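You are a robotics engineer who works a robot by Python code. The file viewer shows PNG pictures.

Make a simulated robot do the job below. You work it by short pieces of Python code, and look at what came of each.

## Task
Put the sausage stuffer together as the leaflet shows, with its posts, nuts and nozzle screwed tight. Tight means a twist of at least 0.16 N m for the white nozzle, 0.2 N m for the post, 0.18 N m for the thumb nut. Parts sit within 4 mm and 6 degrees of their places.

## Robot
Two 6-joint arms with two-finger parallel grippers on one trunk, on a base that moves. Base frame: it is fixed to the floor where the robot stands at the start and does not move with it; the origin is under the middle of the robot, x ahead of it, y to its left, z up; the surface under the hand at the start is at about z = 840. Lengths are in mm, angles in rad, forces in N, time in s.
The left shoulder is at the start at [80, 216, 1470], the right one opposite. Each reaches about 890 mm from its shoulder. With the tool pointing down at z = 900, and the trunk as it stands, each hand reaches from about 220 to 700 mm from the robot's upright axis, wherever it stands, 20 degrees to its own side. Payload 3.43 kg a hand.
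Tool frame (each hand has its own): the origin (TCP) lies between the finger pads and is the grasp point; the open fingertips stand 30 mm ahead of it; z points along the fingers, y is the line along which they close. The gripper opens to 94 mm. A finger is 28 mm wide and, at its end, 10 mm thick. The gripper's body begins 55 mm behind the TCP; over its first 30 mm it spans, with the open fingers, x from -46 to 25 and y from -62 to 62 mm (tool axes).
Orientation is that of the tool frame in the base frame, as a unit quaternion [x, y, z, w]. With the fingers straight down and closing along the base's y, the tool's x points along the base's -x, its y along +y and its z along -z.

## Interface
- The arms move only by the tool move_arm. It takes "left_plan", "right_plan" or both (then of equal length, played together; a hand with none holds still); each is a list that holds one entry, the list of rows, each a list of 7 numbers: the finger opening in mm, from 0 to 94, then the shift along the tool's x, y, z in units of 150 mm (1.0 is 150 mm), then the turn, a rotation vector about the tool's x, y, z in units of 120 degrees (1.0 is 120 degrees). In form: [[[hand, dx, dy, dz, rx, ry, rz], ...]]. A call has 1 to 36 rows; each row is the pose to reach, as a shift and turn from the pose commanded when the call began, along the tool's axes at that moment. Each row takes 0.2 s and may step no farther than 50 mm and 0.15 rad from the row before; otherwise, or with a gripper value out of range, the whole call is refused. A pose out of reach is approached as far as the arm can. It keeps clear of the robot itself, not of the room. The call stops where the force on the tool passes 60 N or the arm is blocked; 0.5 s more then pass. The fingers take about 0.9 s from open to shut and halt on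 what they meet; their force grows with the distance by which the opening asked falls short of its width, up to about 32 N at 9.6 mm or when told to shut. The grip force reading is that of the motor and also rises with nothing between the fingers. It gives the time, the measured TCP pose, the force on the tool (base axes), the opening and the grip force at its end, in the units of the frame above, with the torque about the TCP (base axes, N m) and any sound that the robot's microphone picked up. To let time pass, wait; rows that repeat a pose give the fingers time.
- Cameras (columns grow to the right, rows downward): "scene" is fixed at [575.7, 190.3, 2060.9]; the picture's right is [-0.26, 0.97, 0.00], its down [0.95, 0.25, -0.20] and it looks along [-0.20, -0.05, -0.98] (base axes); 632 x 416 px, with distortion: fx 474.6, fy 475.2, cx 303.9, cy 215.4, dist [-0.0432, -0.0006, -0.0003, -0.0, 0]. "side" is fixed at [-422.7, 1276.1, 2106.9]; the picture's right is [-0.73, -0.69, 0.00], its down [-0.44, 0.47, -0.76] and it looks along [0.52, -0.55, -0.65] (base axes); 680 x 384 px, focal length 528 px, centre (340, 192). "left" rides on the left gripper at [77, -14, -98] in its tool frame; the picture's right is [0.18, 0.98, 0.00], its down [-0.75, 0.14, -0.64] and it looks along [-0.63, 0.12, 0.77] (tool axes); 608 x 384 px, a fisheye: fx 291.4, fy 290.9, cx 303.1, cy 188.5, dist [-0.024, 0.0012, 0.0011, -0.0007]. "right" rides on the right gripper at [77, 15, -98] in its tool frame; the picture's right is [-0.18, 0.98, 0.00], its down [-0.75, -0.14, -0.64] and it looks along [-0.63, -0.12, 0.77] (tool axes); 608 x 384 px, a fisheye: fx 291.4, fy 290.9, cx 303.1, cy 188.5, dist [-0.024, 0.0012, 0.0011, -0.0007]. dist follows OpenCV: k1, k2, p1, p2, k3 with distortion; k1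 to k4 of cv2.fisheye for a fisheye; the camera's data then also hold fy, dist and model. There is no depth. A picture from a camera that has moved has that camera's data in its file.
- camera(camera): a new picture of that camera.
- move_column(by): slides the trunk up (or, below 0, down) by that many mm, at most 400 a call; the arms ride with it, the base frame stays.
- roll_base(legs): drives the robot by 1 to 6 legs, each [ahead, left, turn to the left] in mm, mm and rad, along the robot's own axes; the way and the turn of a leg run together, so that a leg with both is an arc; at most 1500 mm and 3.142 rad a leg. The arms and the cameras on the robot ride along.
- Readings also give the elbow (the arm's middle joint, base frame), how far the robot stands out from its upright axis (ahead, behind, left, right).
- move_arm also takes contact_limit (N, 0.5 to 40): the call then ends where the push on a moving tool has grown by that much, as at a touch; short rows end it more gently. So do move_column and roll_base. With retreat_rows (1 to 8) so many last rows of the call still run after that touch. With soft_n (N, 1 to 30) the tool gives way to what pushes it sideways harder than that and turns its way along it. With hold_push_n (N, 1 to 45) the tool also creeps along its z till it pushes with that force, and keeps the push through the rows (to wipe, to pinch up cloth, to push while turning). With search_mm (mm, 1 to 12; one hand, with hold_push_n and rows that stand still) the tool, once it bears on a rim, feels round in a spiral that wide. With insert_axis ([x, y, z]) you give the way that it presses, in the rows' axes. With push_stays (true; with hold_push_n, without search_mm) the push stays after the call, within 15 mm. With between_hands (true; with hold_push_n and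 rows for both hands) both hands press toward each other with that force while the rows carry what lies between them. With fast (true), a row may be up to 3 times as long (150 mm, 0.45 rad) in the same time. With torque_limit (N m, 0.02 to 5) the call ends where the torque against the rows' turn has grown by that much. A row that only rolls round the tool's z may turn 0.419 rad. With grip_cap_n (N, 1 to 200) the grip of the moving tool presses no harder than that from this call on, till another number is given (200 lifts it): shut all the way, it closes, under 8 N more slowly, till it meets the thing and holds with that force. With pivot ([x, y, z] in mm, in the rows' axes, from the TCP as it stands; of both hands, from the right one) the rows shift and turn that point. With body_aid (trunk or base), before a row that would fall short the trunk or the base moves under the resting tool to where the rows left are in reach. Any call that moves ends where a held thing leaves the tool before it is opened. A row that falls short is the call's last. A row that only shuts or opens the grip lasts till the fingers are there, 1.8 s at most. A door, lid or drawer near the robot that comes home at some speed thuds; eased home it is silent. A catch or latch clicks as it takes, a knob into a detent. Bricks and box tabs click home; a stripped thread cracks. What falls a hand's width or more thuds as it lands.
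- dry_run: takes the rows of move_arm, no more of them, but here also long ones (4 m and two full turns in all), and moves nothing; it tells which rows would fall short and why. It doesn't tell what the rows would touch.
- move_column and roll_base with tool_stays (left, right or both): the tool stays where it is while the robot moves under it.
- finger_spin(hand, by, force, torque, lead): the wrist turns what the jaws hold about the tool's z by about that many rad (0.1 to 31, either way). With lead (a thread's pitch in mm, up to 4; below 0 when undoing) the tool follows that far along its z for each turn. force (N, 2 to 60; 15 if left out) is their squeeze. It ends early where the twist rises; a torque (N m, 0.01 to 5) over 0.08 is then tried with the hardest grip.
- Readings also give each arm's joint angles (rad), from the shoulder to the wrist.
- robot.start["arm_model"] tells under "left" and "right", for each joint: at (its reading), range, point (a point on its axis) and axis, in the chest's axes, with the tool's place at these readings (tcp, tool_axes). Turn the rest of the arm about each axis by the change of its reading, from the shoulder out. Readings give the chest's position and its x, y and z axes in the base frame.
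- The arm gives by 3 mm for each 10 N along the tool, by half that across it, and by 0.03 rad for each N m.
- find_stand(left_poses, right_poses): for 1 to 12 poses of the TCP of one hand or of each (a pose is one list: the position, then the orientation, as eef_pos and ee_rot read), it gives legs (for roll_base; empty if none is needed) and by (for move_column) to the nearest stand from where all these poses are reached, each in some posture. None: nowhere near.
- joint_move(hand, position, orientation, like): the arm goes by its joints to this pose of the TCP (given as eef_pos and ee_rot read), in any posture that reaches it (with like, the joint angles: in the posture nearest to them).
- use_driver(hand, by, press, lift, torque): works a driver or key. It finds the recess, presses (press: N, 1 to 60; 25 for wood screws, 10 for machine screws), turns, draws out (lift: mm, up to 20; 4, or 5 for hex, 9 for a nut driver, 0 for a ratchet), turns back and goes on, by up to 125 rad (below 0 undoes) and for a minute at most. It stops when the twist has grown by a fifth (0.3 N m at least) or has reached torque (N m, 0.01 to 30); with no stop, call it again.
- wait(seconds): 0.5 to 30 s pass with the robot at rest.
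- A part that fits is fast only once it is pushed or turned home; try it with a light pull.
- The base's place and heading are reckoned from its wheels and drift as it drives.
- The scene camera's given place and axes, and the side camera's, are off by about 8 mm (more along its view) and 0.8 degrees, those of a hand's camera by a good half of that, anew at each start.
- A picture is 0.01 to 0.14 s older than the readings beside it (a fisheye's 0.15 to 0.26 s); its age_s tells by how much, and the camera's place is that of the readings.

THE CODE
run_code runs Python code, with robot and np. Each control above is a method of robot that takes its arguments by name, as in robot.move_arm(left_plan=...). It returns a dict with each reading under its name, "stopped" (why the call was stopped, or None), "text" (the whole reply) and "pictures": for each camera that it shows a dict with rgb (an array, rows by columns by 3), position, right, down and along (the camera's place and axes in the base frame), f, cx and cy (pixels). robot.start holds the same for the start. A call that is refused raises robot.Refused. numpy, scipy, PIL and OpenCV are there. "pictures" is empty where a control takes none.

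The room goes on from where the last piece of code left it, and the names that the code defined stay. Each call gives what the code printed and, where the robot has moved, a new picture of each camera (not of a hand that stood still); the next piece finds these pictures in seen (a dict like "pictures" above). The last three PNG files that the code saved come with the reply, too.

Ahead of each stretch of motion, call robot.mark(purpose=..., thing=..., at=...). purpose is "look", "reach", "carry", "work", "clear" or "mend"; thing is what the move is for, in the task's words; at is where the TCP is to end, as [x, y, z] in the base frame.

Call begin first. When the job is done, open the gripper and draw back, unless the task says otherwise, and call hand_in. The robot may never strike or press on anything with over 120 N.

Request:
begin()

```text
The code runs in /workdir/runs/start0.
t: 0.0
left_eef_pos: [334.2, 459.0, 999.7]
left_ee_rot: [0.0, 1.0, 0.0, 0.001]
left_contact_force: [0.5, 0.4, 0.0]
left_moment: [0.0, 0.04, 0.02]
left_grip_width: 93.9
left_grip_force: 0.1
left_joint angles: [0.763, 0.024, 0.0, 1.97, 0.0, -1.995, -0.761]
left_elbow: [112.1, 249.3, 1108.8]
right_eef_pos: [550.3, 60.6, 1073.4]
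right_ee_rot: [0.0, 1.0, 0.0, 0.0]
right_contact_force: [0.6, 0.7, -0.7]
right_moment: [0.01, -0.03, 0.03]
right_grip_width: 93.9
right_grip_force: 0.1
right_joint angles: [-0.531, 0.609, 0.0, 1.346, 0.0, -1.957, 0.529]
right_elbow: [284.0, -96.2, 1193.8]
trunk travel left (down, up): [-801.0, 39.0]
robot x, y, heading: [-0.2, 1.6, -0.001]
stands out: [604.0, 332.0, 520.0, 311.0]
chest position: [-0.6, 0.7, 1468.2]
chest axes: [[1.0, 0.0, -0.0002], [0.0, 1.0, -0.0001], [0.0002, 0.0001, 1.0]]
at 0 s; pictures: scene, right, left, side
```

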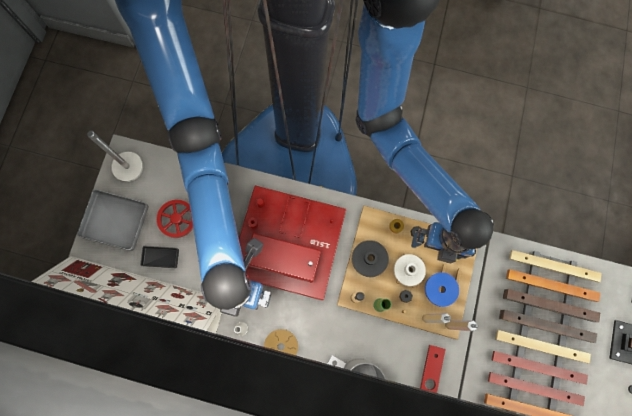

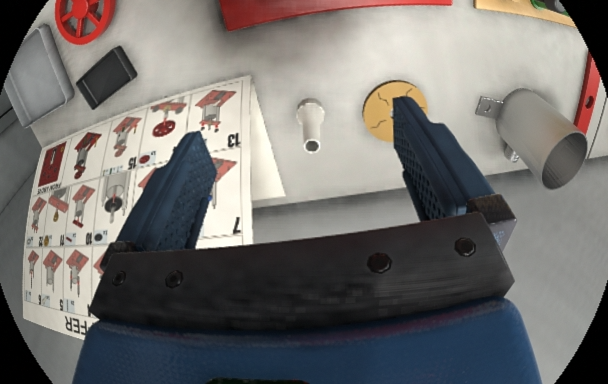

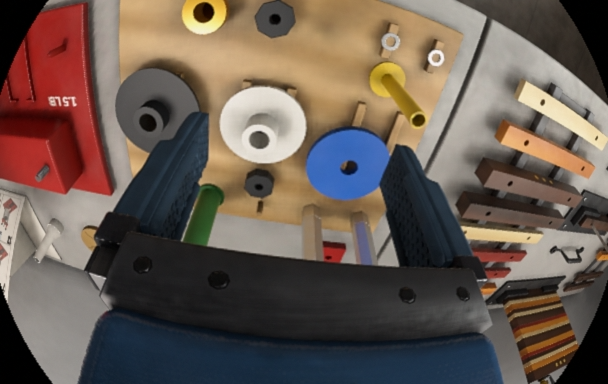

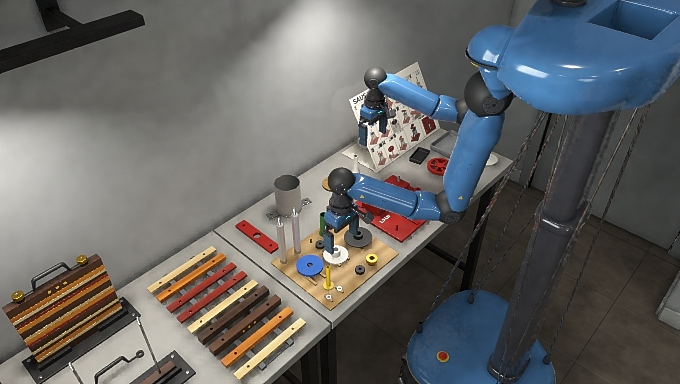

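```python
import numpy as np, cv2, os
from PIL import Image
print(robot.start.keys())
P=robot.start['pictures']
for k,v in P.items():
    print(k,{a:(b if a!='rgb' else b.shape) for a,b in v.items()})
print(robot.start['arm_model'])
def up(img,box=None,s=3,name='a.png',rot=0):
    im=Image.fromarray(img)
    if box: im=im.crop(box)
    im=im.resize((int(im.width*s),int(im.height*s)),Image.LANCZOS)
    if rot: im=im.rotate(rot,expand=True)
    im.save(name)
up(P['right']['rgb'],(0,60,320,350),4,'a.png',180)
up(P['scene']['rgb'],(20,110,520,416),3,'b.png')
up(P['side']['rgb'],(220,50,520,330),4,'c.png')
print(os.listdir('.'))
```

```text
dict_keys(['stopped', 'text', 't', 'left_eef_pos', 'left_ee_rot', 'left_contact_force', 'left_moment', 'left_grip_width', 'left_grip_force', 'left_joint angles', 'left_elbow', 'right_eef_pos', 'right_ee_rot', 'right_contact_force', 'right_moment', 'right_grip_width', 'right_grip_force', 'right_joint angles', 'right_elbow', 'trunk travel left (down, up)', 'robot x, y, heading', 'stands out', 'chest position', 'chest axes', 'pictures', 'arm_model'])
scene {'position': array([ 575.7,  190.3, 2060.9]), 'right': array([-0.2577,  0.9662,  0.    ]), 'down': array([ 0.9459,  0.2523, -0.2039]), 'along': array([-0.197 , -0.0525, -0.979 ]), 'f': 474.6, 'cx': 303.9, 'cy': 215.4, 'fy': 475.2, 'dist': array([-0.0432, -0.0006, -0.0003, -0.    ,  0.    ]), 'model': 'radial', 'age_s': 0.113, 'rgb': (416, 632, 3)}
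right {'position': array([ 473.5,   75.3, 1171.3]), 'right': array([1.839e-01, 9.829e-01, 3.000e-04]), 'down': array([ 0.7539, -0.1413,  0.6416]), 'along': array([ 0.6307, -0.1177, -0.7671]), 'f': 291.4, 'cx': 303.1, 'cy': 188.5, 'fy': 290.9, 'dist': array([-0.024 ,  0.0012,  0.0011, -0.0007]), 'model': 'fisheye', 'age_s': 0.191, 'rgb': (384, 608, 3)}
left {'position': array([ 256.9,  444.6, 1095.2]), 'right': array([-1.848e-01,  9.828e-01,  7.000e-04]), 'down': array([0.7549, 0.1415, 0.6405]), 'along': array([ 0.6293,  0.1188, -0.768 ]), 'f': 291.4, 'cx': 303.1, 'cy': 188.5, 'fy': 290.9, 'dist': array([-0.024 ,  0.0012,  0.0011, -0.0007]), 'model': 'fisheye', 'age_s': 0.195, 'rgb': (384, 608, 3)}
side {'position': array([-422.7, 1276.1, 2106.9]), 'right': array([-0.7277, -0.6858,  0.    ]), 'down': array([-0.4441,  0.4712, -0.7621]), 'along': array([ 0.5227, -0.5546, -0.6475]), 'f': 527.5, 'cx': 340.0, 'cy': 192.0, 'age_s': 0.072, 'rgb': (384, 680, 3)}
{'left': {'at': [0.76201, 0.02461, 0.0, 1.96978, 0.0, -1.99421, -0.76184], 'range': [[-1.8675, 1.8675], [-1.15192, 2.16421], [0.0, 0.0], [0.03491, 2.56563], [-2.86234, 2.86234], [-2.00713, 2.00713], [-3.00197, 3.00197]], 'point': [[79.7, 215.5, 102.1], [79.7, 215.5, 0.2], [81.7, 217.3, -108.4], [113.0, 247.2, -361.2], [191.0, 321.7, -353.1], [333.4, 457.6, -264.3], [333.4, 457.6, -334.3]], 'axis': [[-0.0002, -0.0001, 1.0], [0.6904, -0.7234, 0.0001], [0.0, 0.0, 0.0], [0.6904, -0.7234, 0.0001], [-0.6594, -0.6293, -0.4113], [0.6904, -0.7234, 0.0001], [-0.0004, -0.0002, 1.0]], 'slides': [False, False, False, False, False, False, False], 'tcp': [333.5, 457.6, -469.3], 'tool_axes': [[-1.0, -0.0002, -0.0004], [-0.0002, 1.0, 0.0002], [0.0004, 0.0002, -1.0]]}, 'right': {'at': [-0.52988, 0.60947, 0.0, 1.34635, -0.00035, -1.95582, 0.52866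], 'range': [[-1.8675, 1.8675], [-1.15192, 2.16421], [0.0, 0.0], [0.03491, 2.56563], [-2.86234, 2.86234], [-2.00713, 2.00713], [-3.00197, 3.00197]], 'point': [[79.7, -215.8, 102.1], [79.7, -215.8, 0.2], [133.4, -184.3, -88.9], [285.0, -95.6, -275.7], [378.2, -40.9, -271.8], [550.9, 60.2, -190.7], [550.9, 60.2, -260.7]], 'axis': [[0.0002, 0.0001, -1.0], [0.5054, -0.8629, 0.0], [0.0, 0.0, 0.0], [0.5054, -0.8629, 0.0], [0.7996, 0.4684, 0.3759], [0.5053, -0.8629, 0.0003], [0.0004, -0.0001, -1.0]], 'slides': [False, False, False, False, False, False, False], 'tcp': [551.0, 60.2, -395.7], 'tool_axes': [[-1.0, -0.001, -0.0004], [-0.001, 1.0, -0.0001], [0.0004, -0.0001, -1.0]]}}
['now.json', '.link', '.new', 'a.png', '.mark', 'c.png', '.shown', 'printed.txt', 'pics', 'b.png']
at 0 s; pictures: a.png, b.png, c.png
```

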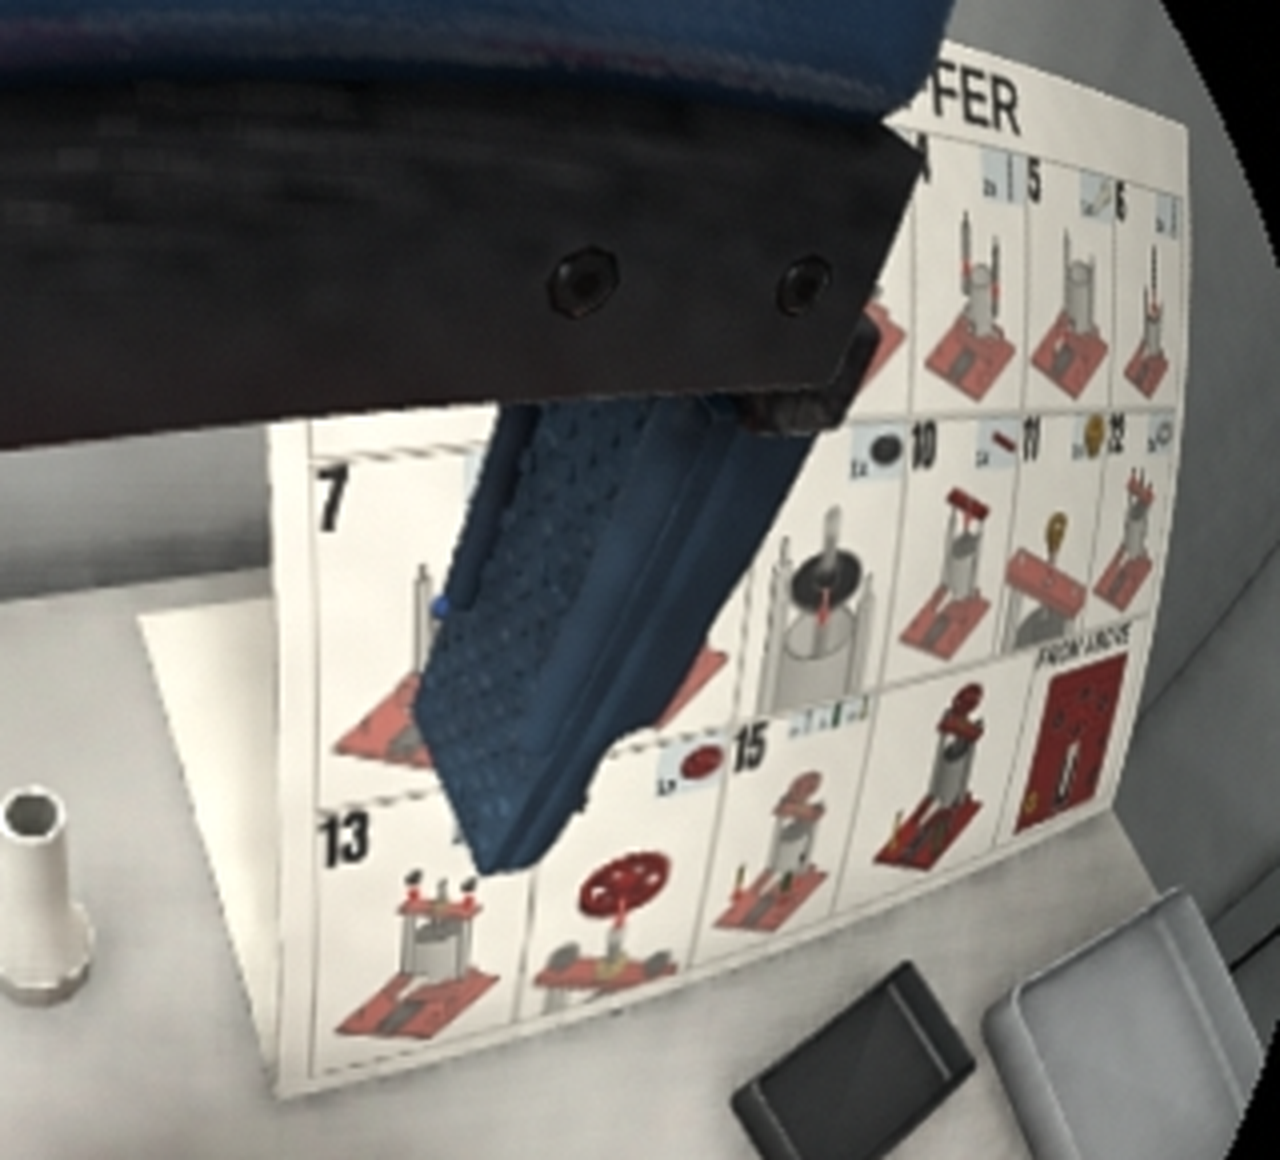

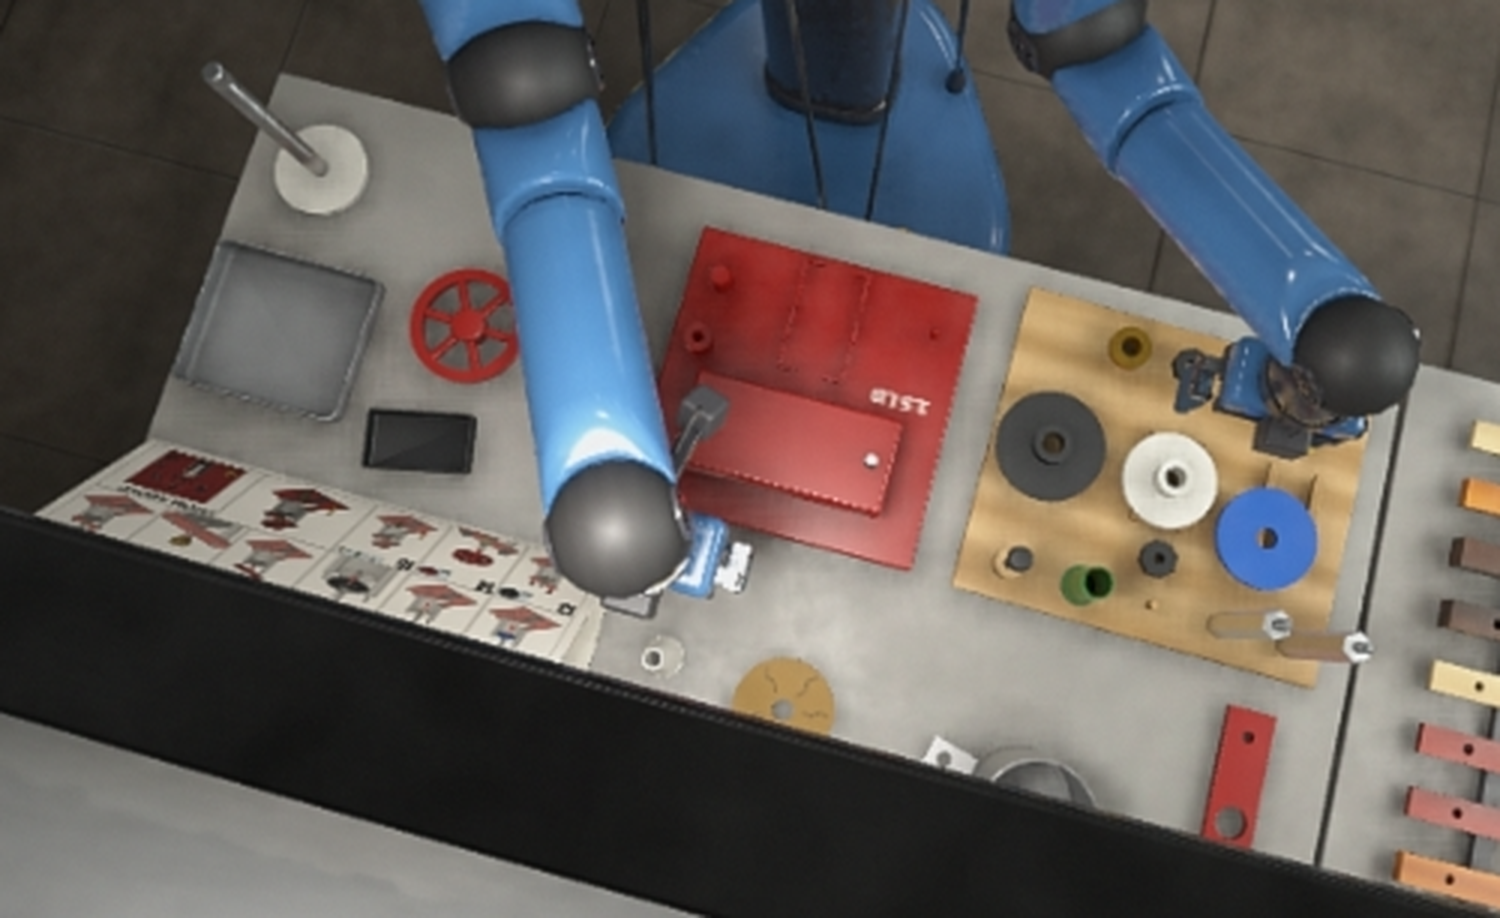

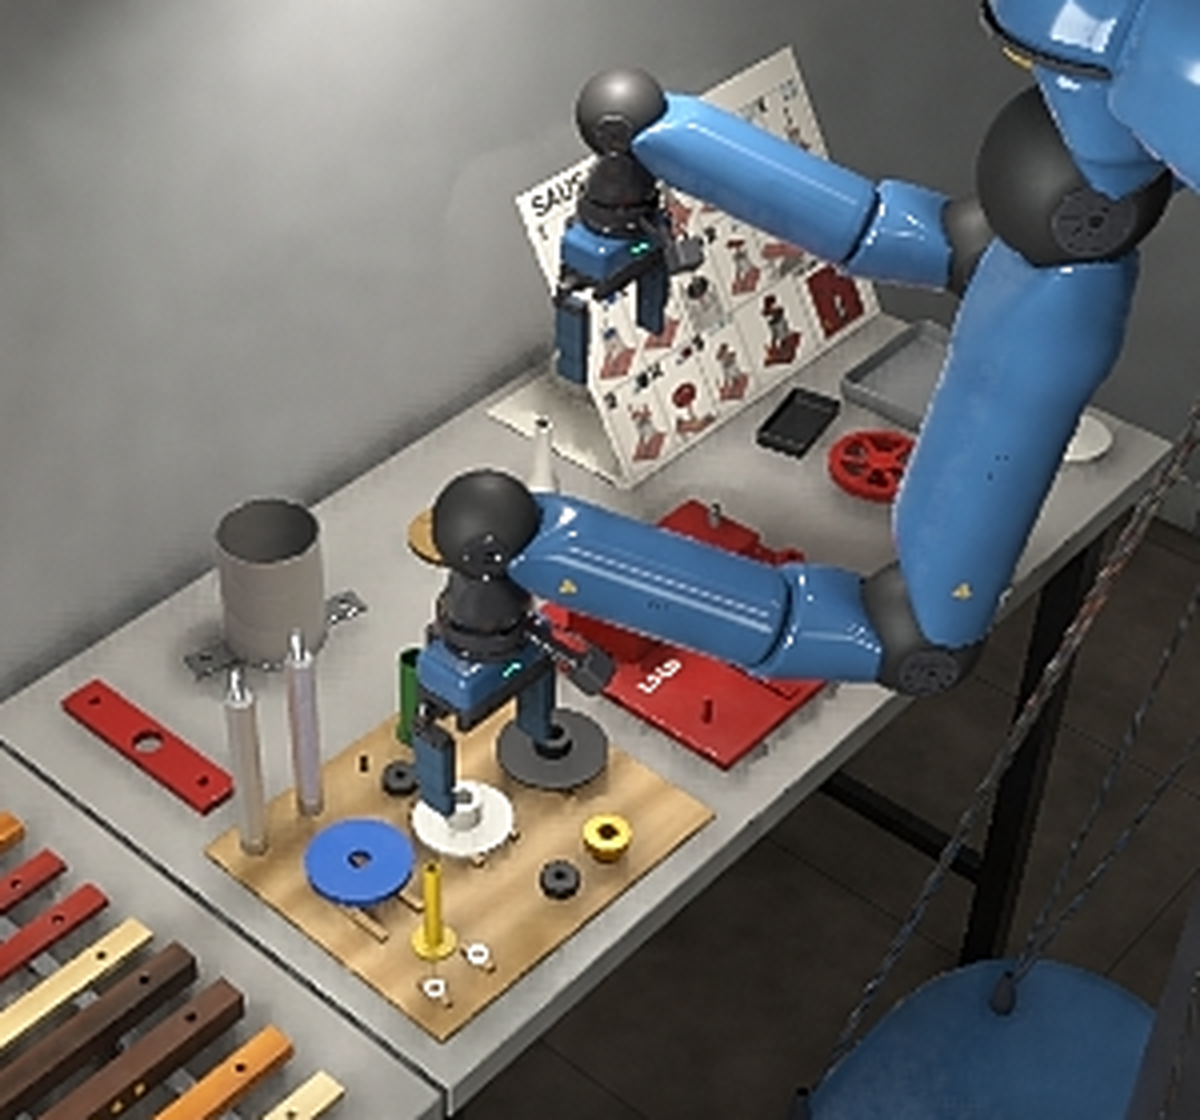

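```python
from scipy.spatial.transform import Rotation as Rot
from scipy.optimize import least_squares
def camR(c): return np.array([c['right'],c['down'],c['along']],float).T
def proj(c,p):
    p=np.atleast_2d(np.array(p,float)); q=(p-c['position'])@camR(c)
    fy=c.get('fy',c['f']); m=c.get('model')
    if m=='fisheye':
        r=np.hypot(q[:,0],q[:,1]); th=np.arctan2(r,q[:,2]); k=c['dist']
        td=th*(1+k[0]*th**2+k[1]*th**4+k[2]*th**6+k[3]*th**8)
        s=td/np.maximum(r,1e-9); x=q[:,0]*s; y=q[:,1]*s
    else:
        x=q[:,0]/q[:,2]; y=q[:,1]/q[:,2]
        if m=='radial':
            k=c['dist']; r2=x*x+y*y; g=1+k[0]*r2+k[1]*r2**2+k[4]*r2**3
            x,y=x*g+2*k[2]*x*y+k[3]*(r2+2*x*x), y*g+k[2]*(r2+2*y*y)+2*k[3]*x*y
    return np.stack([c['f']*x+c['cx'],fy*y+c['cy']],1)
def ray(c,uv):
    fy=c.get('fy',c['f']); m=c.get('model')
    x=(uv[0]-c['cx'])/c['f']; y=(uv[1]-c['cy'])/fy
    if m=='fisheye':
        td=np.hypot(x,y); th=td; k=c['dist']
        for i in range(20): th=td/(1+k[0]*th**2+k[1]*th**4+k[2]*th**6+k[3]*th**8)
        s=np.sin(th)/max(td,1e-9); d=np.array([x*s,y*s,np.cos(th)])
    else:
        if m=='radial':
            k=c['dist']; x0,y0=x,y
            for i in range(20):
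                r2=x*x+y*y; g=1+k[0]*r2+k[1]*r2**2+k[4]*r2**3
                x=(x0-(2*k[2]*x*y+k[3]*(r2+2*x*x)))/g; y=(y0-(k[2]*(r2+2*y*y)+2*k[3]*x*y))/g
        d=np.array([x,y,1.])
    d=camR(c)@d; return d/np.linalg.norm(d)
def onz(c,uv,z):
    d=ray(c,uv); return c['position']+d*(z-c['position'][2])/d[2]
def tri(*obs):
    A=np.zeros((3,3)); b=np.zeros(3)
    for c,uv in obs:
        d=ray(c,uv); M=np.eye(3)-np.outer(d,d); A+=M; b+=M@c['position']
    p=np.linalg.solve(A,b)
    return p.round(1),[np.round(proj(c,p)[0]-uv,1) for c,uv in obs]
np.set_printoptions(suppress=True,precision=2,linewidth=150)
P0=P
S,D,Rr,L=P0['scene'],P0['side'],P0['right'],P0['left']
print('leaf bl',tri((Rr,(250,75.5)),(D,(376.5,171.5))), onz(Rr,(250,75.5),840), onz(D,(376.5,171.5),840))
print('leaf br',tri((Rr,(42,148)),(S,(72,257)),(D,(440,128))),onz(S,(72,257),840))
print('leaf tr',tri((Rr,(23,318)),(D,(418,62))))
for n,uv in dict(b1=(256,186),b2=(346,209),b3=(324,300),brd1=(364,206),brd2=(338,305),brd3=(458,339),spindlebase=(127,166),wheel=(176,219),cork=(281,346),nozzle=(241,329),tablec=(114,134)).items(): print(n,onz(S,uv,840))
def ortho(c,o,ex,ey,w,h,s):
    u,v=np.meshgrid(np.arange(int(w*s))/s,np.arange(int(h*s))/s)
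    pts=np.array(o,float)+u.reshape(-1,1)*np.array(ex,float)+v.reshape(-1,1)*np.array(ey,float)
    m=proj(c,pts).reshape(u.shape+(2,)).astype(np.float32)
    return cv2.remap(c['rgb'],m[...,0],m[...,1],cv2.INTER_CUBIC)
up(L['rgb'],None,2.5,'a.png',180)
up(Rr['rgb'],None,2.5,'b.png',180)
```

```text
leaf bl (array([571.5,   0.6, 841.1]), [array([6.1, 5.4]), array([2.5, 0.4])]) [563.5   -5.04 840.  ] [581.18   4.11 840.  ]
leaf br (array([ 579.9, -433.4,  834.2]), [array([6.2, 6.5]), array([ 2. , -4.7]), array([ 1.7, -0.5])]) [ 592.98 -431.12  840.  ]
leaf tr (array([ 702.8, -392.4, 1112.4]), [array([2.8, 3.9]), array([1.5, 0.9])])
b1 [285.72 -19.03 840.  ]
b2 [284.8  227.62 840.  ]
b3 [528.49 230.55 840.  ]
brd1 [264.67 271.63 840.  ]
brd2 [531.48 267.95 840.  ]
brd3 [536.3  580.33 840.  ]
spindlebase [ 321.68 -372.4   840.  ]
wheel [ 426.13 -197.91  840.  ]
cork [665.79 155.28 840.  ]
nozzle [651.94  47.22 840.  ]
tablec [ 244.08 -438.23  840.  ]
at 0 s; pictures: a.png, b.png
```

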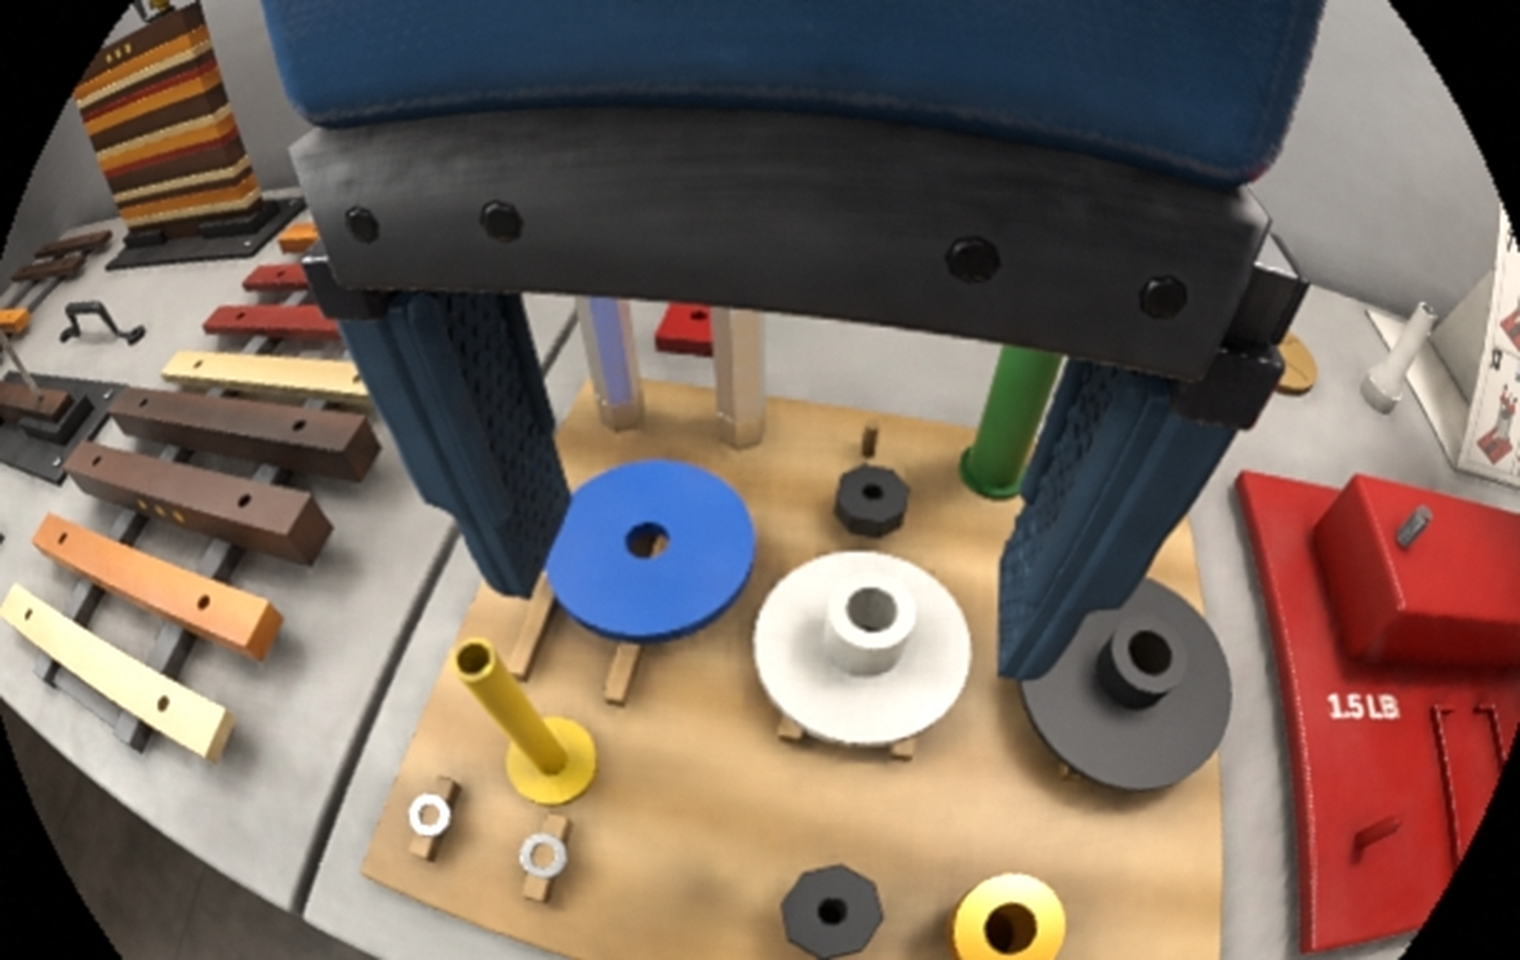

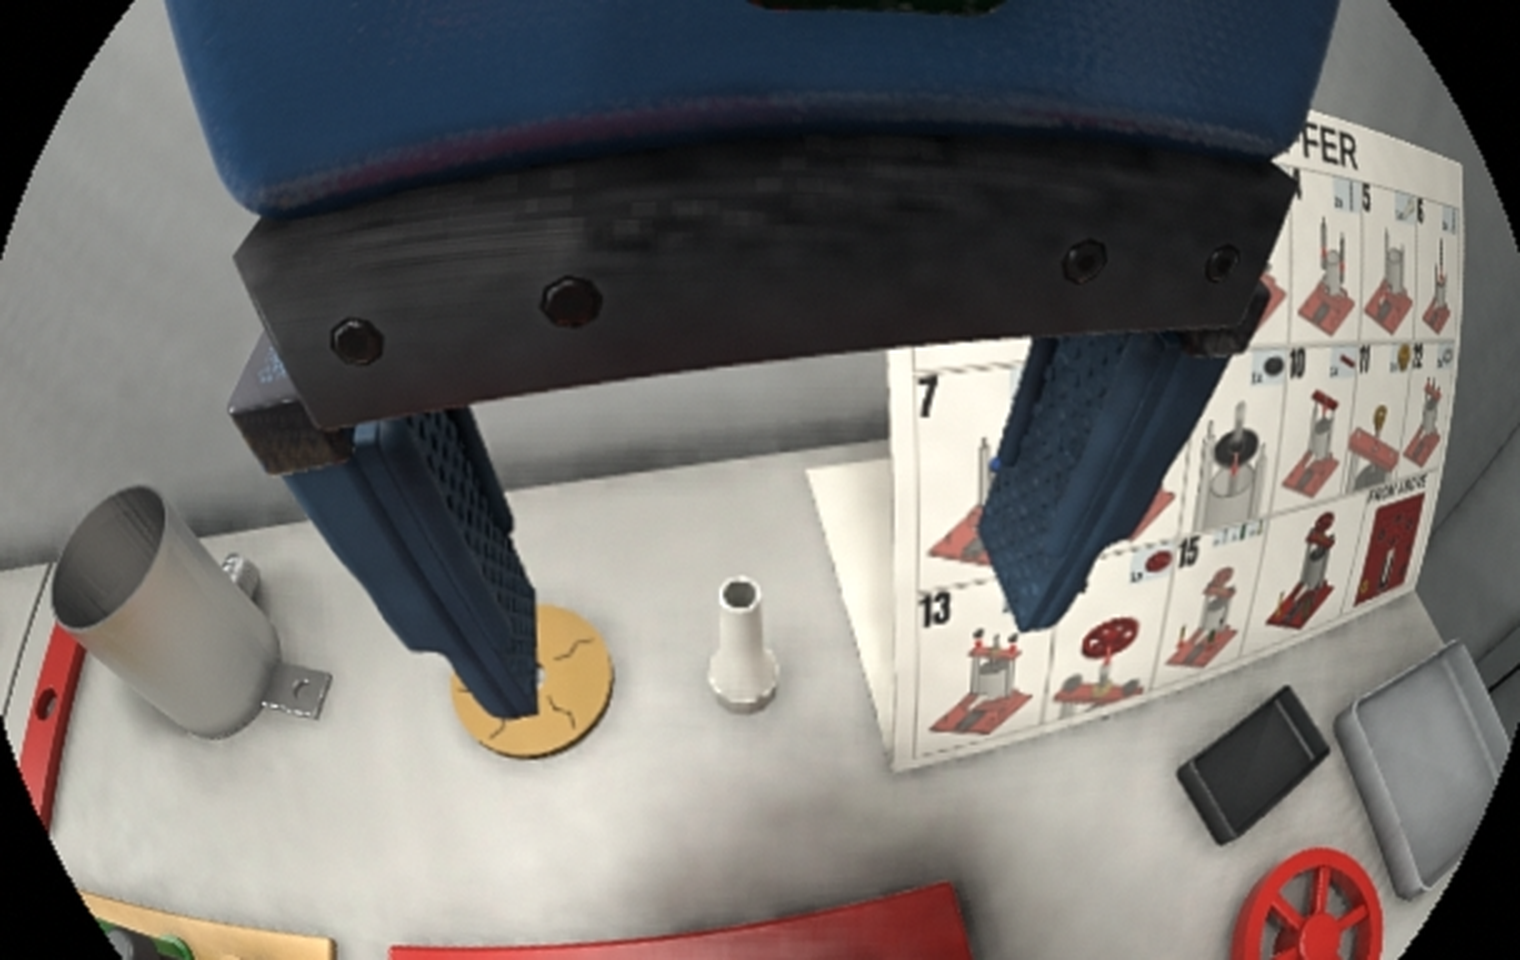

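```python
from scipy.spatial.transform import Slerp
ST={'last':robot.start}
CMD={h:[np.array(robot.start[h+'_eef_pos'],float),Rot.from_quat(robot.start[h+'_ee_rot']),94.] for h in('left','right')}
DOWN=Rot.from_quat([0,1,0,0])
def ori(yaw=0,pitch=0,roll=0):
    # yaw about base z (deg), pitch: fingers tilt away from camera side (forward) by deg
    return Rot.from_euler('z',yaw,degrees=True)*Rot.from_euler('y',-pitch,degrees=True)*Rot.from_euler('x',roll,degrees=True)*DOWN
def meas(h,r=None):
    r=r or ST['last']; return np.array(r[h+'_eef_pos'],float),Rot.from_quat(r[h+'_ee_rot'])
def sync(h):
    p,R=meas(h); CMD[h][0]=p; CMD[h][1]=R
def sample(h,wps,v=40,w=0.13,n=None,blend=True):
    p0,R0,g0=CMD[h]; ps=[p0]; Rs=[R0]; gs=[g0]; ts=[0]
    for wp in wps:
        p=np.array(wp[0],float) if wp[0] is not None else ps[-1]
        R=wp[1] if len(wp)>1 and wp[1] is not None else Rs[-1]
        g=wp[2] if len(wp)>2 and wp[2] is not None else gs[-1]
        vv=wp[3] if len(wp)>3 else v
        t=max(np.linalg.norm(p-ps[-1])/vv,(Rs[-1].inv()*R).magnitude()/w,1e-6)
        ps.append(p);Rs.append(R);gs.append(g);ts.append(int(max(1,np.ceil(t-1e-6))))
    ts=np.array(ts)
    if n is not None and n>ts.sum():
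        extra=n-ts.sum()
        for i in range(extra):
            j=1+np.argmax(ts[1:]); ts[j]+=1
    out=[]
    for i in range(1,len(ps)):
        sl=Slerp([0,1],Rot.concatenate([Rs[i-1],Rs[i]]))
        for k in range(1,ts[i]+1):
            a=k/ts[i]; out.append((ps[i-1]*(1-a)+ps[i]*a,sl(a),gs[i-1]*(1-a)+gs[i]*a))
    return out
def rows(h,poses):
    p0,R0,_=CMD[h]
    return [[float(np.clip(g,0,94))]+list(map(float,R0.inv().apply(p-p0)/150))+list(map(float,(R0.inv()*R).as_rotvec()/(2*np.pi/3))) for p,R,g in poses]
def rep(r,hs=('left','right')):
    print('t',r['t'],'stopped:',r['stopped'])
    for h in hs:
        p,R=meas(h,r); M=R.as_matrix()
        print(' ',h,p,'z',M[:,2].round(3).tolist(),'yaw %.1f'%np.degrees(np.arctan2(-M[0,1],M[1,1])),'F',r[h+'_contact_force'],'M',r[h+'_moment'],'w',r[h+'_grip_width'],'gf',r[h+'_grip_force'],'q',r[h+'_joint angles'])
    std=('t:','left_','right_','trunk travel','robot x','stands out','chest','at ')
    for l in r['text'].split('\n'):
        if l.strip() and (not l.startswith(std) or 'mean' in l): print('  >',l)
def run(plans,quiet=False,**kw):
    r=robot.move_arm(**{h+'_plan':[rows(h,ps)] for h,ps in plans.items()},**kw); ST['last']=r
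    for h,ps in plans.items():
        CMD[h]=[ps[-1][0],ps[-1][1],ps[-1][2]]
        if r['stopped'] or any(k in kw for k in('hold_push_n','soft_n','pivot')): sync(h)
        else:
            p,R=meas(h)
            if np.linalg.norm(p-CMD[h][0])>4 or (R.inv()*CMD[h][1]).magnitude()>0.04: print('!! off aim',h,p-CMD[h][0],(R.inv()*CMD[h][1]).magnitude())
    if not quiet or r['stopped']: rep(r,list(plans))
    return r
def go(h,wps,v=40,w=0.13,**kw):
    ps=sample(h,wps,v,w)
    while len(ps)>36:
        r=run({h:ps[:36]},True,**kw); ps=ps[36:]
        if r['stopped']: return r
    return run({h:ps},**kw)
def go2(lw,rw,v=40,w=0.13,**kw):
    n=max(len(sample('left',lw,v,w)),len(sample('right',rw,v,w)))
    return run({'left':sample('left',lw,v,w,n),'right':sample('right',rw,v,w,n)},**kw)
def dry(h,wps,v=40,w=0.13):
    r=robot.dry_run(**{h+'_plan':[rows(h,sample(h,wps,v,w))[:36]]}); print(r['text']); return r
def mark(p,t,at): robot.mark(purpose=p,thing=t,at=[float(x) for x in at])
PICS={}
def snap(name,cam):
    c=robot.camera(camera=cam)['pictures'][cam]; PICS[name]=c; return c
Rv=ori(-10,42)
print(Rv.as_matrix())
pv=np.array([535,-125,1075.])
c=dict(Rr); Rc=Rv.as_matrix()
def handcam(h,p,R):
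    c=dict(P0[h]); s=1 if h=='right' else -1
    p0,R0=meas(h,robot.start)
    T=R*R0.inv()
    c['position']=p+R.apply([77,14.5*s,-98]); 
    for k in('right','down','along'): c[k]=T.apply(P0[h][k])
    return c
def leafpt(u,v): # u: mm from left edge, v: mm from the top
    return np.array([578,0,840.])+np.array([0,-u,0])+(297-v)*np.array([0.41,0,0.912])
for yaw,pit,pv in[(10,45,(520,-110,1075)),(10,50,(500,-110,1085))]:
    c=handcam('right',np.array(pv,float),ori(yaw,pit)); print(c['position'])
    print(proj(c,[leafpt(u,v) for v in(30,150,290) for u in(0,105,210,420)]).reshape(3,8).round())
    dry('right',[(pv,ori(yaw,pit))])
print('spindle top',tri((S,(91,134)),(S,(91,134.01))) if 0 else [onz(S,(91,134),z) for z in (1050,1080,1100)])
```

```text
[[-0.73  0.17  0.66]
 [ 0.13  0.98 -0.12]
 [-0.67 -0.   -0.74]]
[ 395.62 -117.21 1089.85]
[[400. 197. 302. 211. 201. 223.  61. 236.]
 [396.  82. 288.  89. 178. 106.  35. 146.]
 [379. -45. 274. -45. 168. -26.  26.  39.]]
every row is in reach
[ 374.81 -117.35 1089.01]
[[390. 174. 298. 187. 204. 200.  68. 220.]
 [386.  66. 284.  74. 180.  92.  41. 136.]
 [371. -55. 269. -54. 167. -33.  26.  33.]]
every row is in reach
spindle top [array([ 314.51, -381.69, 1050.  ]), array([ 322.26, -364.72, 1080.  ]), array([ 327.43, -353.4 , 1100.  ])]
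at 0 s; pictures: scene, side
```

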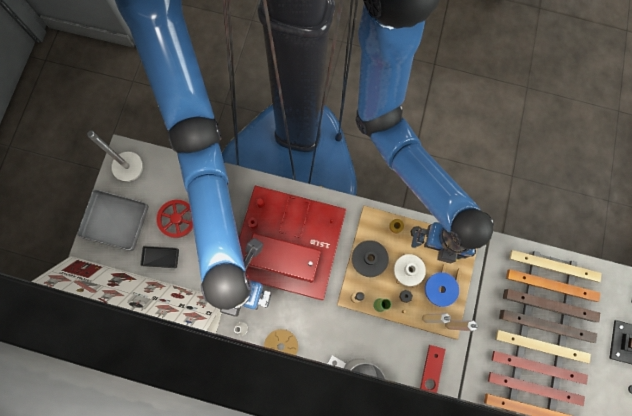

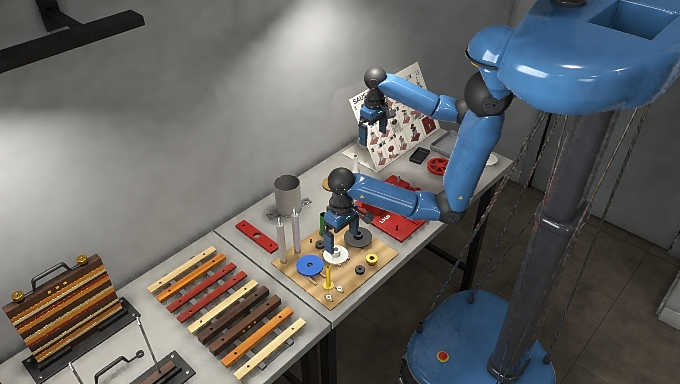

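```python
pv=np.array([565,-112,1070.]); Rv=ori(10,40)
c=handcam('right',pv,Rv); print(proj(c,[leafpt(u,v) for v in(30,120,205,290) for u in(0,105,210,420)]).reshape(4,8).round())
mark('look','leaflet',pv)
r=go('right',[(pv,Rv)],v=35,w=0.11)
c=snap('leaf1','right')
up(c['rgb'],(100,0,500,260),4,'a.png',180)
```

```text
[[422. 211. 308. 227. 189. 239.  39. 246.]
 [420. 111. 298. 119. 170. 136.  20. 171.]
 [409.  18. 288.  17. 163.  38.  13.  98.]
 [393. -57. 280. -62. 165. -41.  16.  30.]]
t 1.9 stopped: None
  right [ 565.6 -112.3 1070.7] z [0.632, 0.115, -0.767] yaw 10.2 F [-0.2, -0.2, -0.4] M [0.04, -0.01, 0.05] w 93.9 gf 0.1 q [-0.22, 0.084, 0.0, 1.976, -0.026, -1.363, 0.04]
  > right joints allow a turn about the tool's z of: [2.967, -2.967]
at 2 s; pictures: scene, right, side, a.png
```

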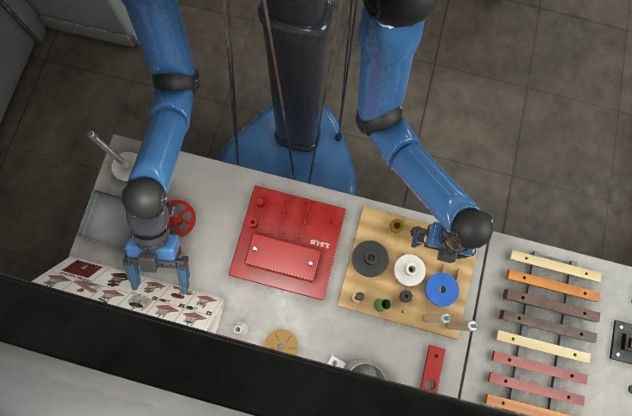

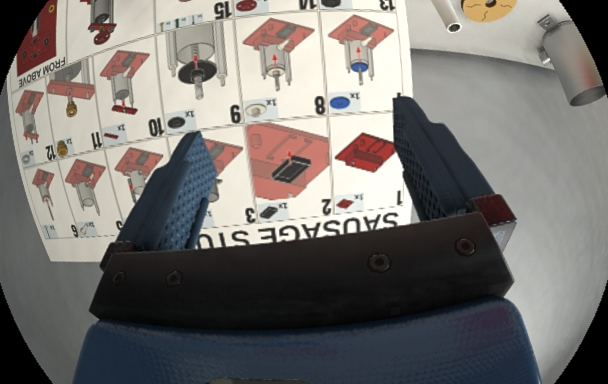

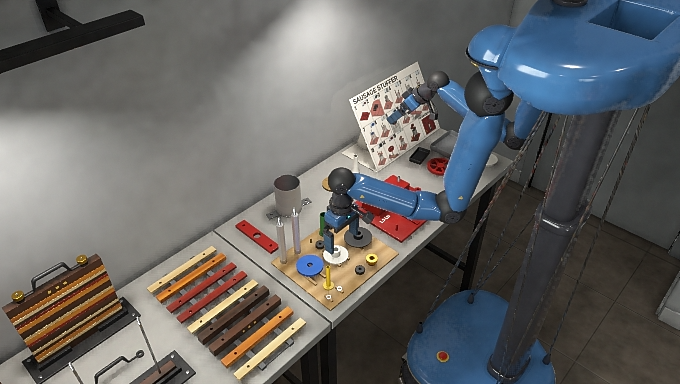

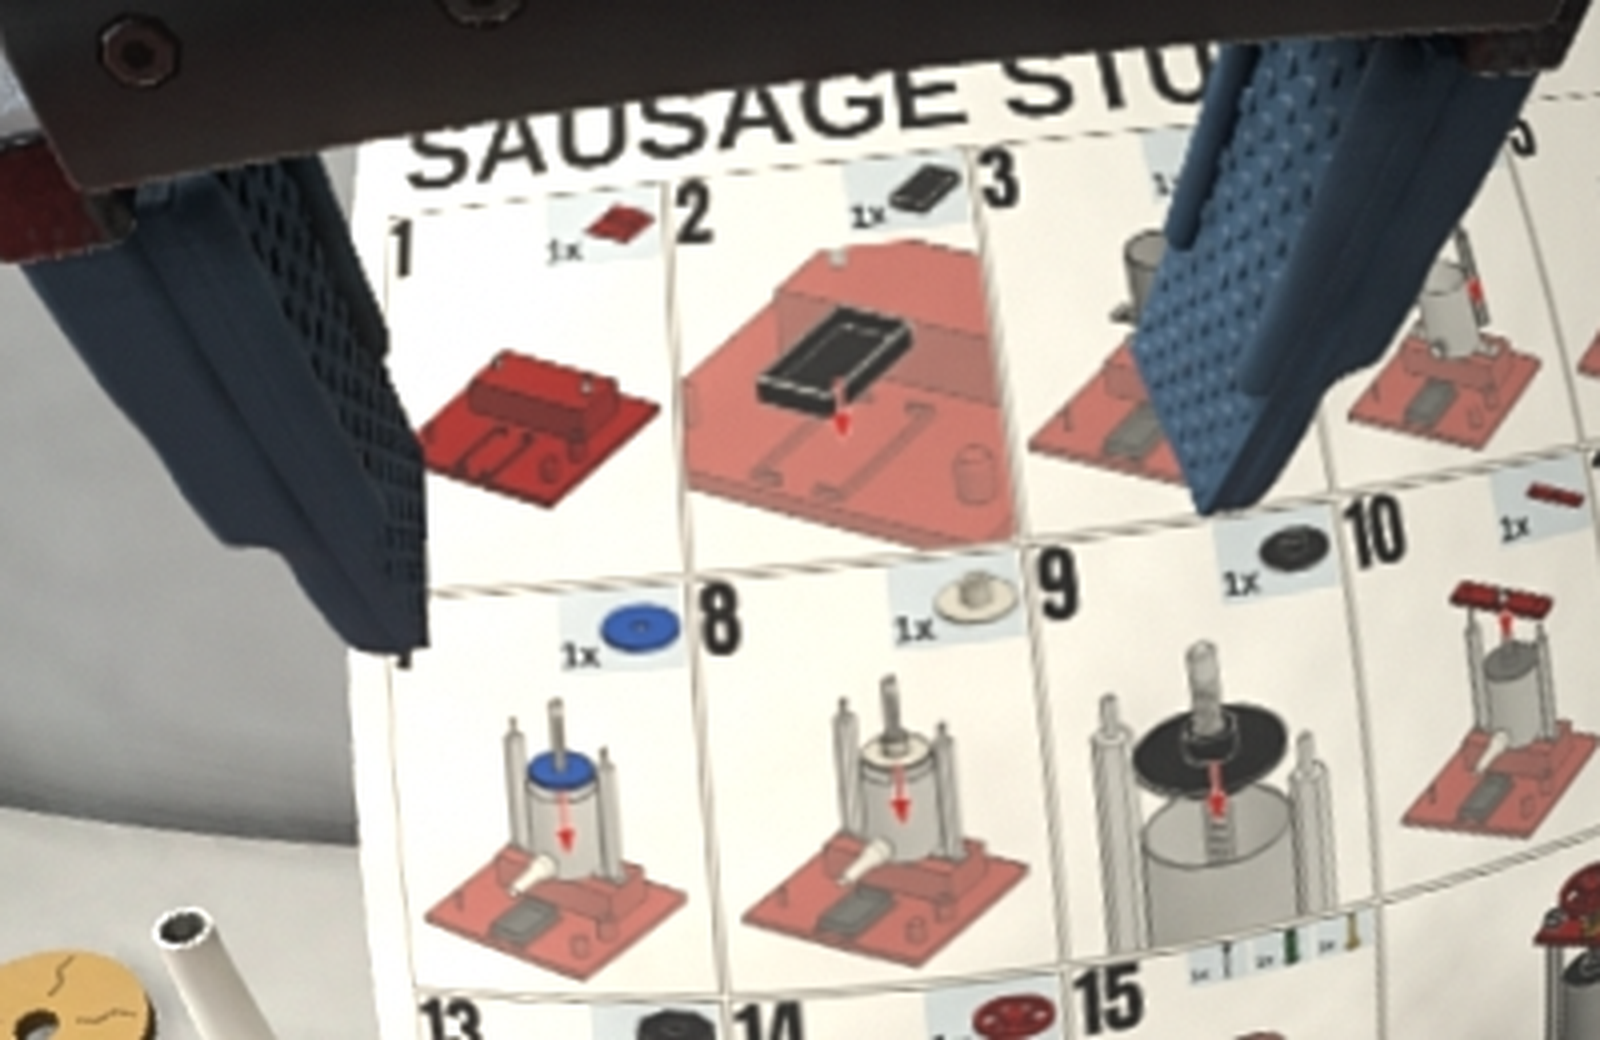

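```python
PICS['scene1']=seen['scene']; PICS['side1']=seen['side']
pv=np.array([575,-310,1068.]); Rv=ori(10,41)
c=handcam('right',pv,Rv); print(proj(c,[leafpt(u,v) for v in(30,120,205,290) for u in(140,210,315,420)]).reshape(4,8).round())
mark('look','leaflet',pv)
r=go('right',[(pv,Rv)],v=35,w=0.11)
c=snap('leaf2','right')
up(c['rgb'],(130,0,530,260),4,'a.png',180)
```

```text
[[477. 201. 415. 212. 294. 228. 173. 240.]
 [478. 106. 413. 106. 282. 115. 152. 135.]
 [468.  17. 401.   8. 272.   9. 144.  34.]
 [449. -56. 384. -69. 265. -71. 147. -47.]]
t 3.6 stopped: None
  right [ 577.5 -312.1 1067.9] z [0.647, 0.116, -0.753] yaw 10.2 F [-0.6, -0.4, -0.4] M [0.01, -0.03, 0.02] w 93.9 gf 0.2 q [0.316, 0.127, 0.0, 1.906, 0.321, -1.388, -0.445]
  > right joints allow a turn about the tool's z of: [3.316, -2.443]
at 4 s; pictures: scene, right, side, a.png
```

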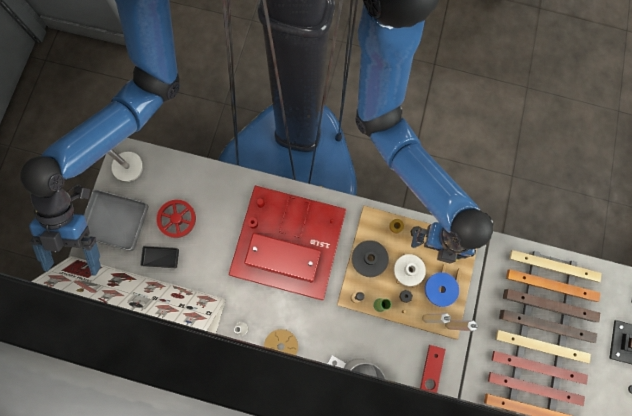

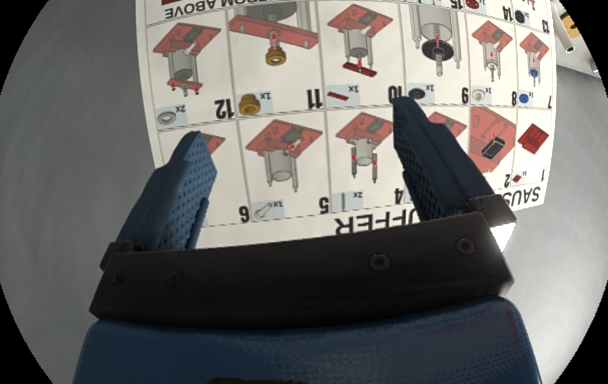

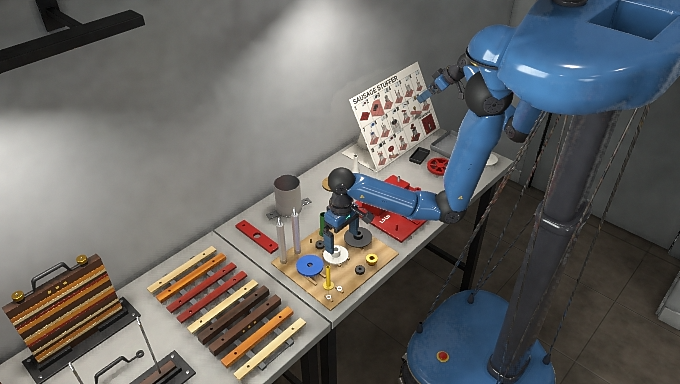

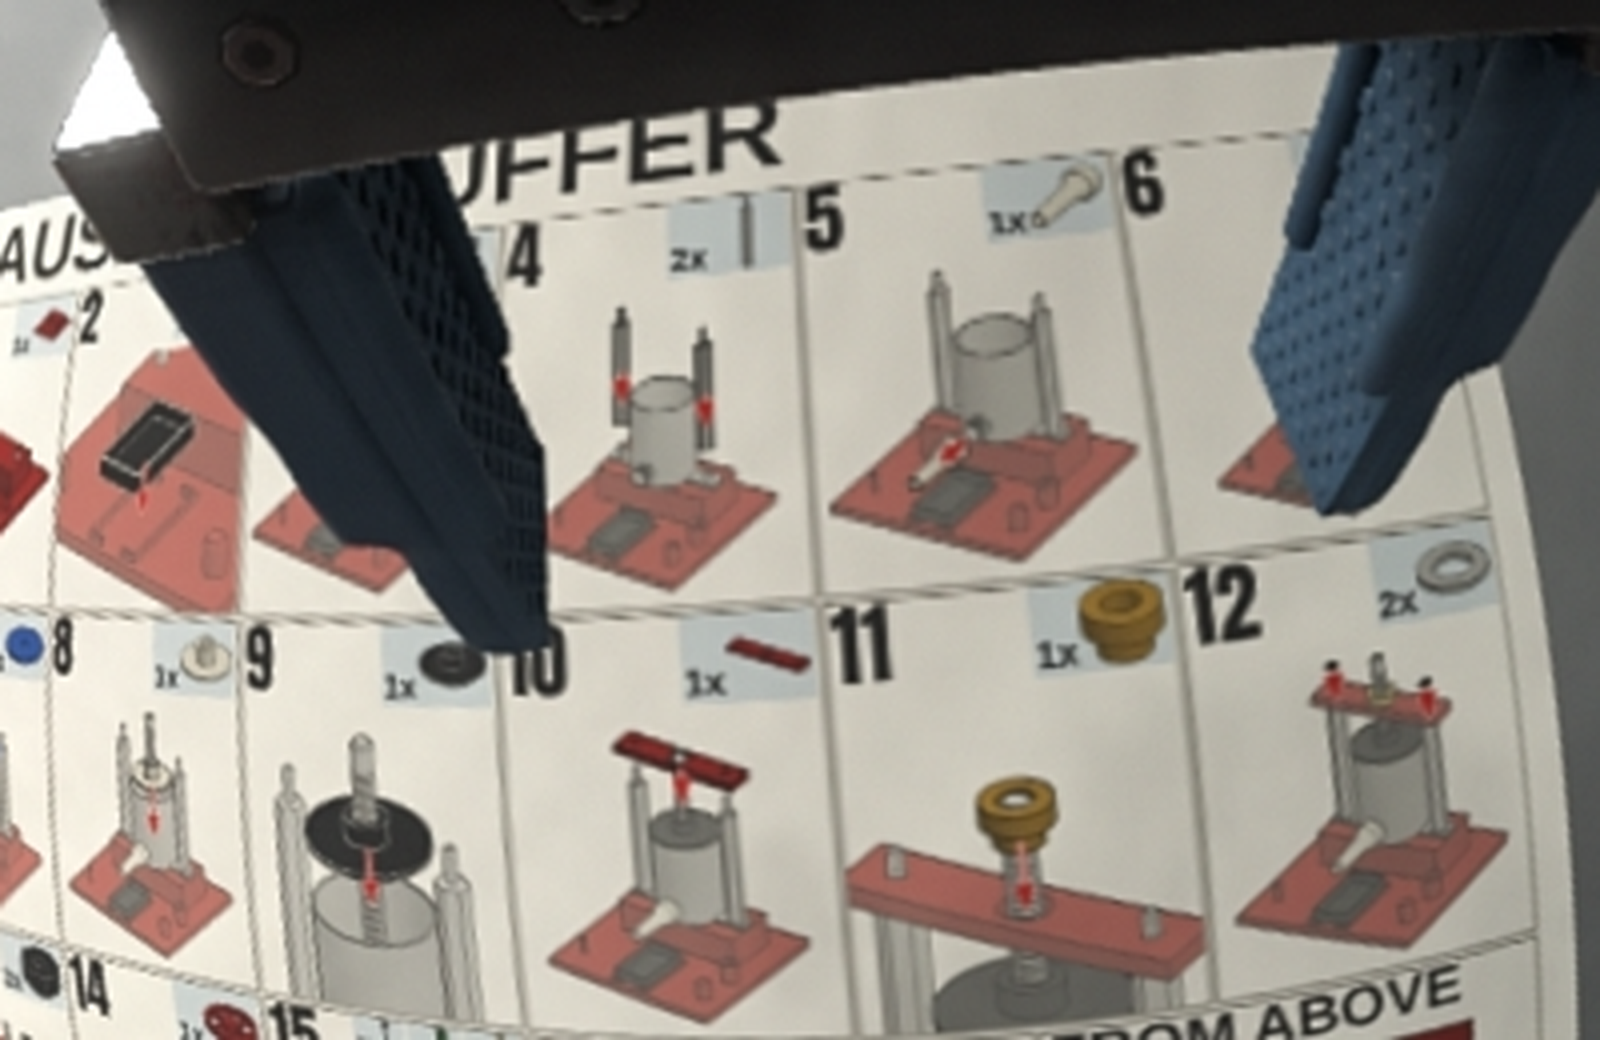

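```python
PICS['scene2']=seen['scene']; PICS['side2']=seen['side']
print([onz(S,uv,852) for uv in[(143,246.5),(178.3,248),(177,267.5),(141,265.5)]])
pv=np.array([535,-255,965.]); Rv=ori(0,18)
c=handcam('right',pv,Rv); print(proj(c,[leafpt(u,v) for v in(205,290) for u in(140,210,315,420)]).reshape(2,8).round(),proj(c,[520,-220,845]))
mark('reach','drip tray',pv)
r=go('right',[(pv,Rv)],v=30,w=0.11)
c=snap('leaf3','right')
up(c['rgb'],(110,0,510,260),4,'a.png',180)
```

```text
[array([ 518.56, -254.54,  852.  ]), array([ 498.46, -164.78,  852.  ]), array([ 547.06, -152.58,  852.  ]), array([ 566.39, -243.76,  852.  ])]
[[463. 173. 379. 186. 242. 205. 139. 219.]
 [438.  76. 359.  83. 235. 105. 138. 132.]] [[339.38  18.15]]
t 5.1 stopped: None
  right [ 534.2 -255.9  964.8] z [0.308, -0.004, -0.951] yaw -0.0 F [-0.4, 0.5, 0.3] M [0.03, 0.03, 0.0] w 93.9 gf 0.0 q [0.105, 0.11, 0.0, 1.724, 0.03, -1.522, -0.099]
  > right joints allow a turn about the tool's z of: [2.967, -2.793]
at 5 s; pictures: scene, right, side, a.png
```

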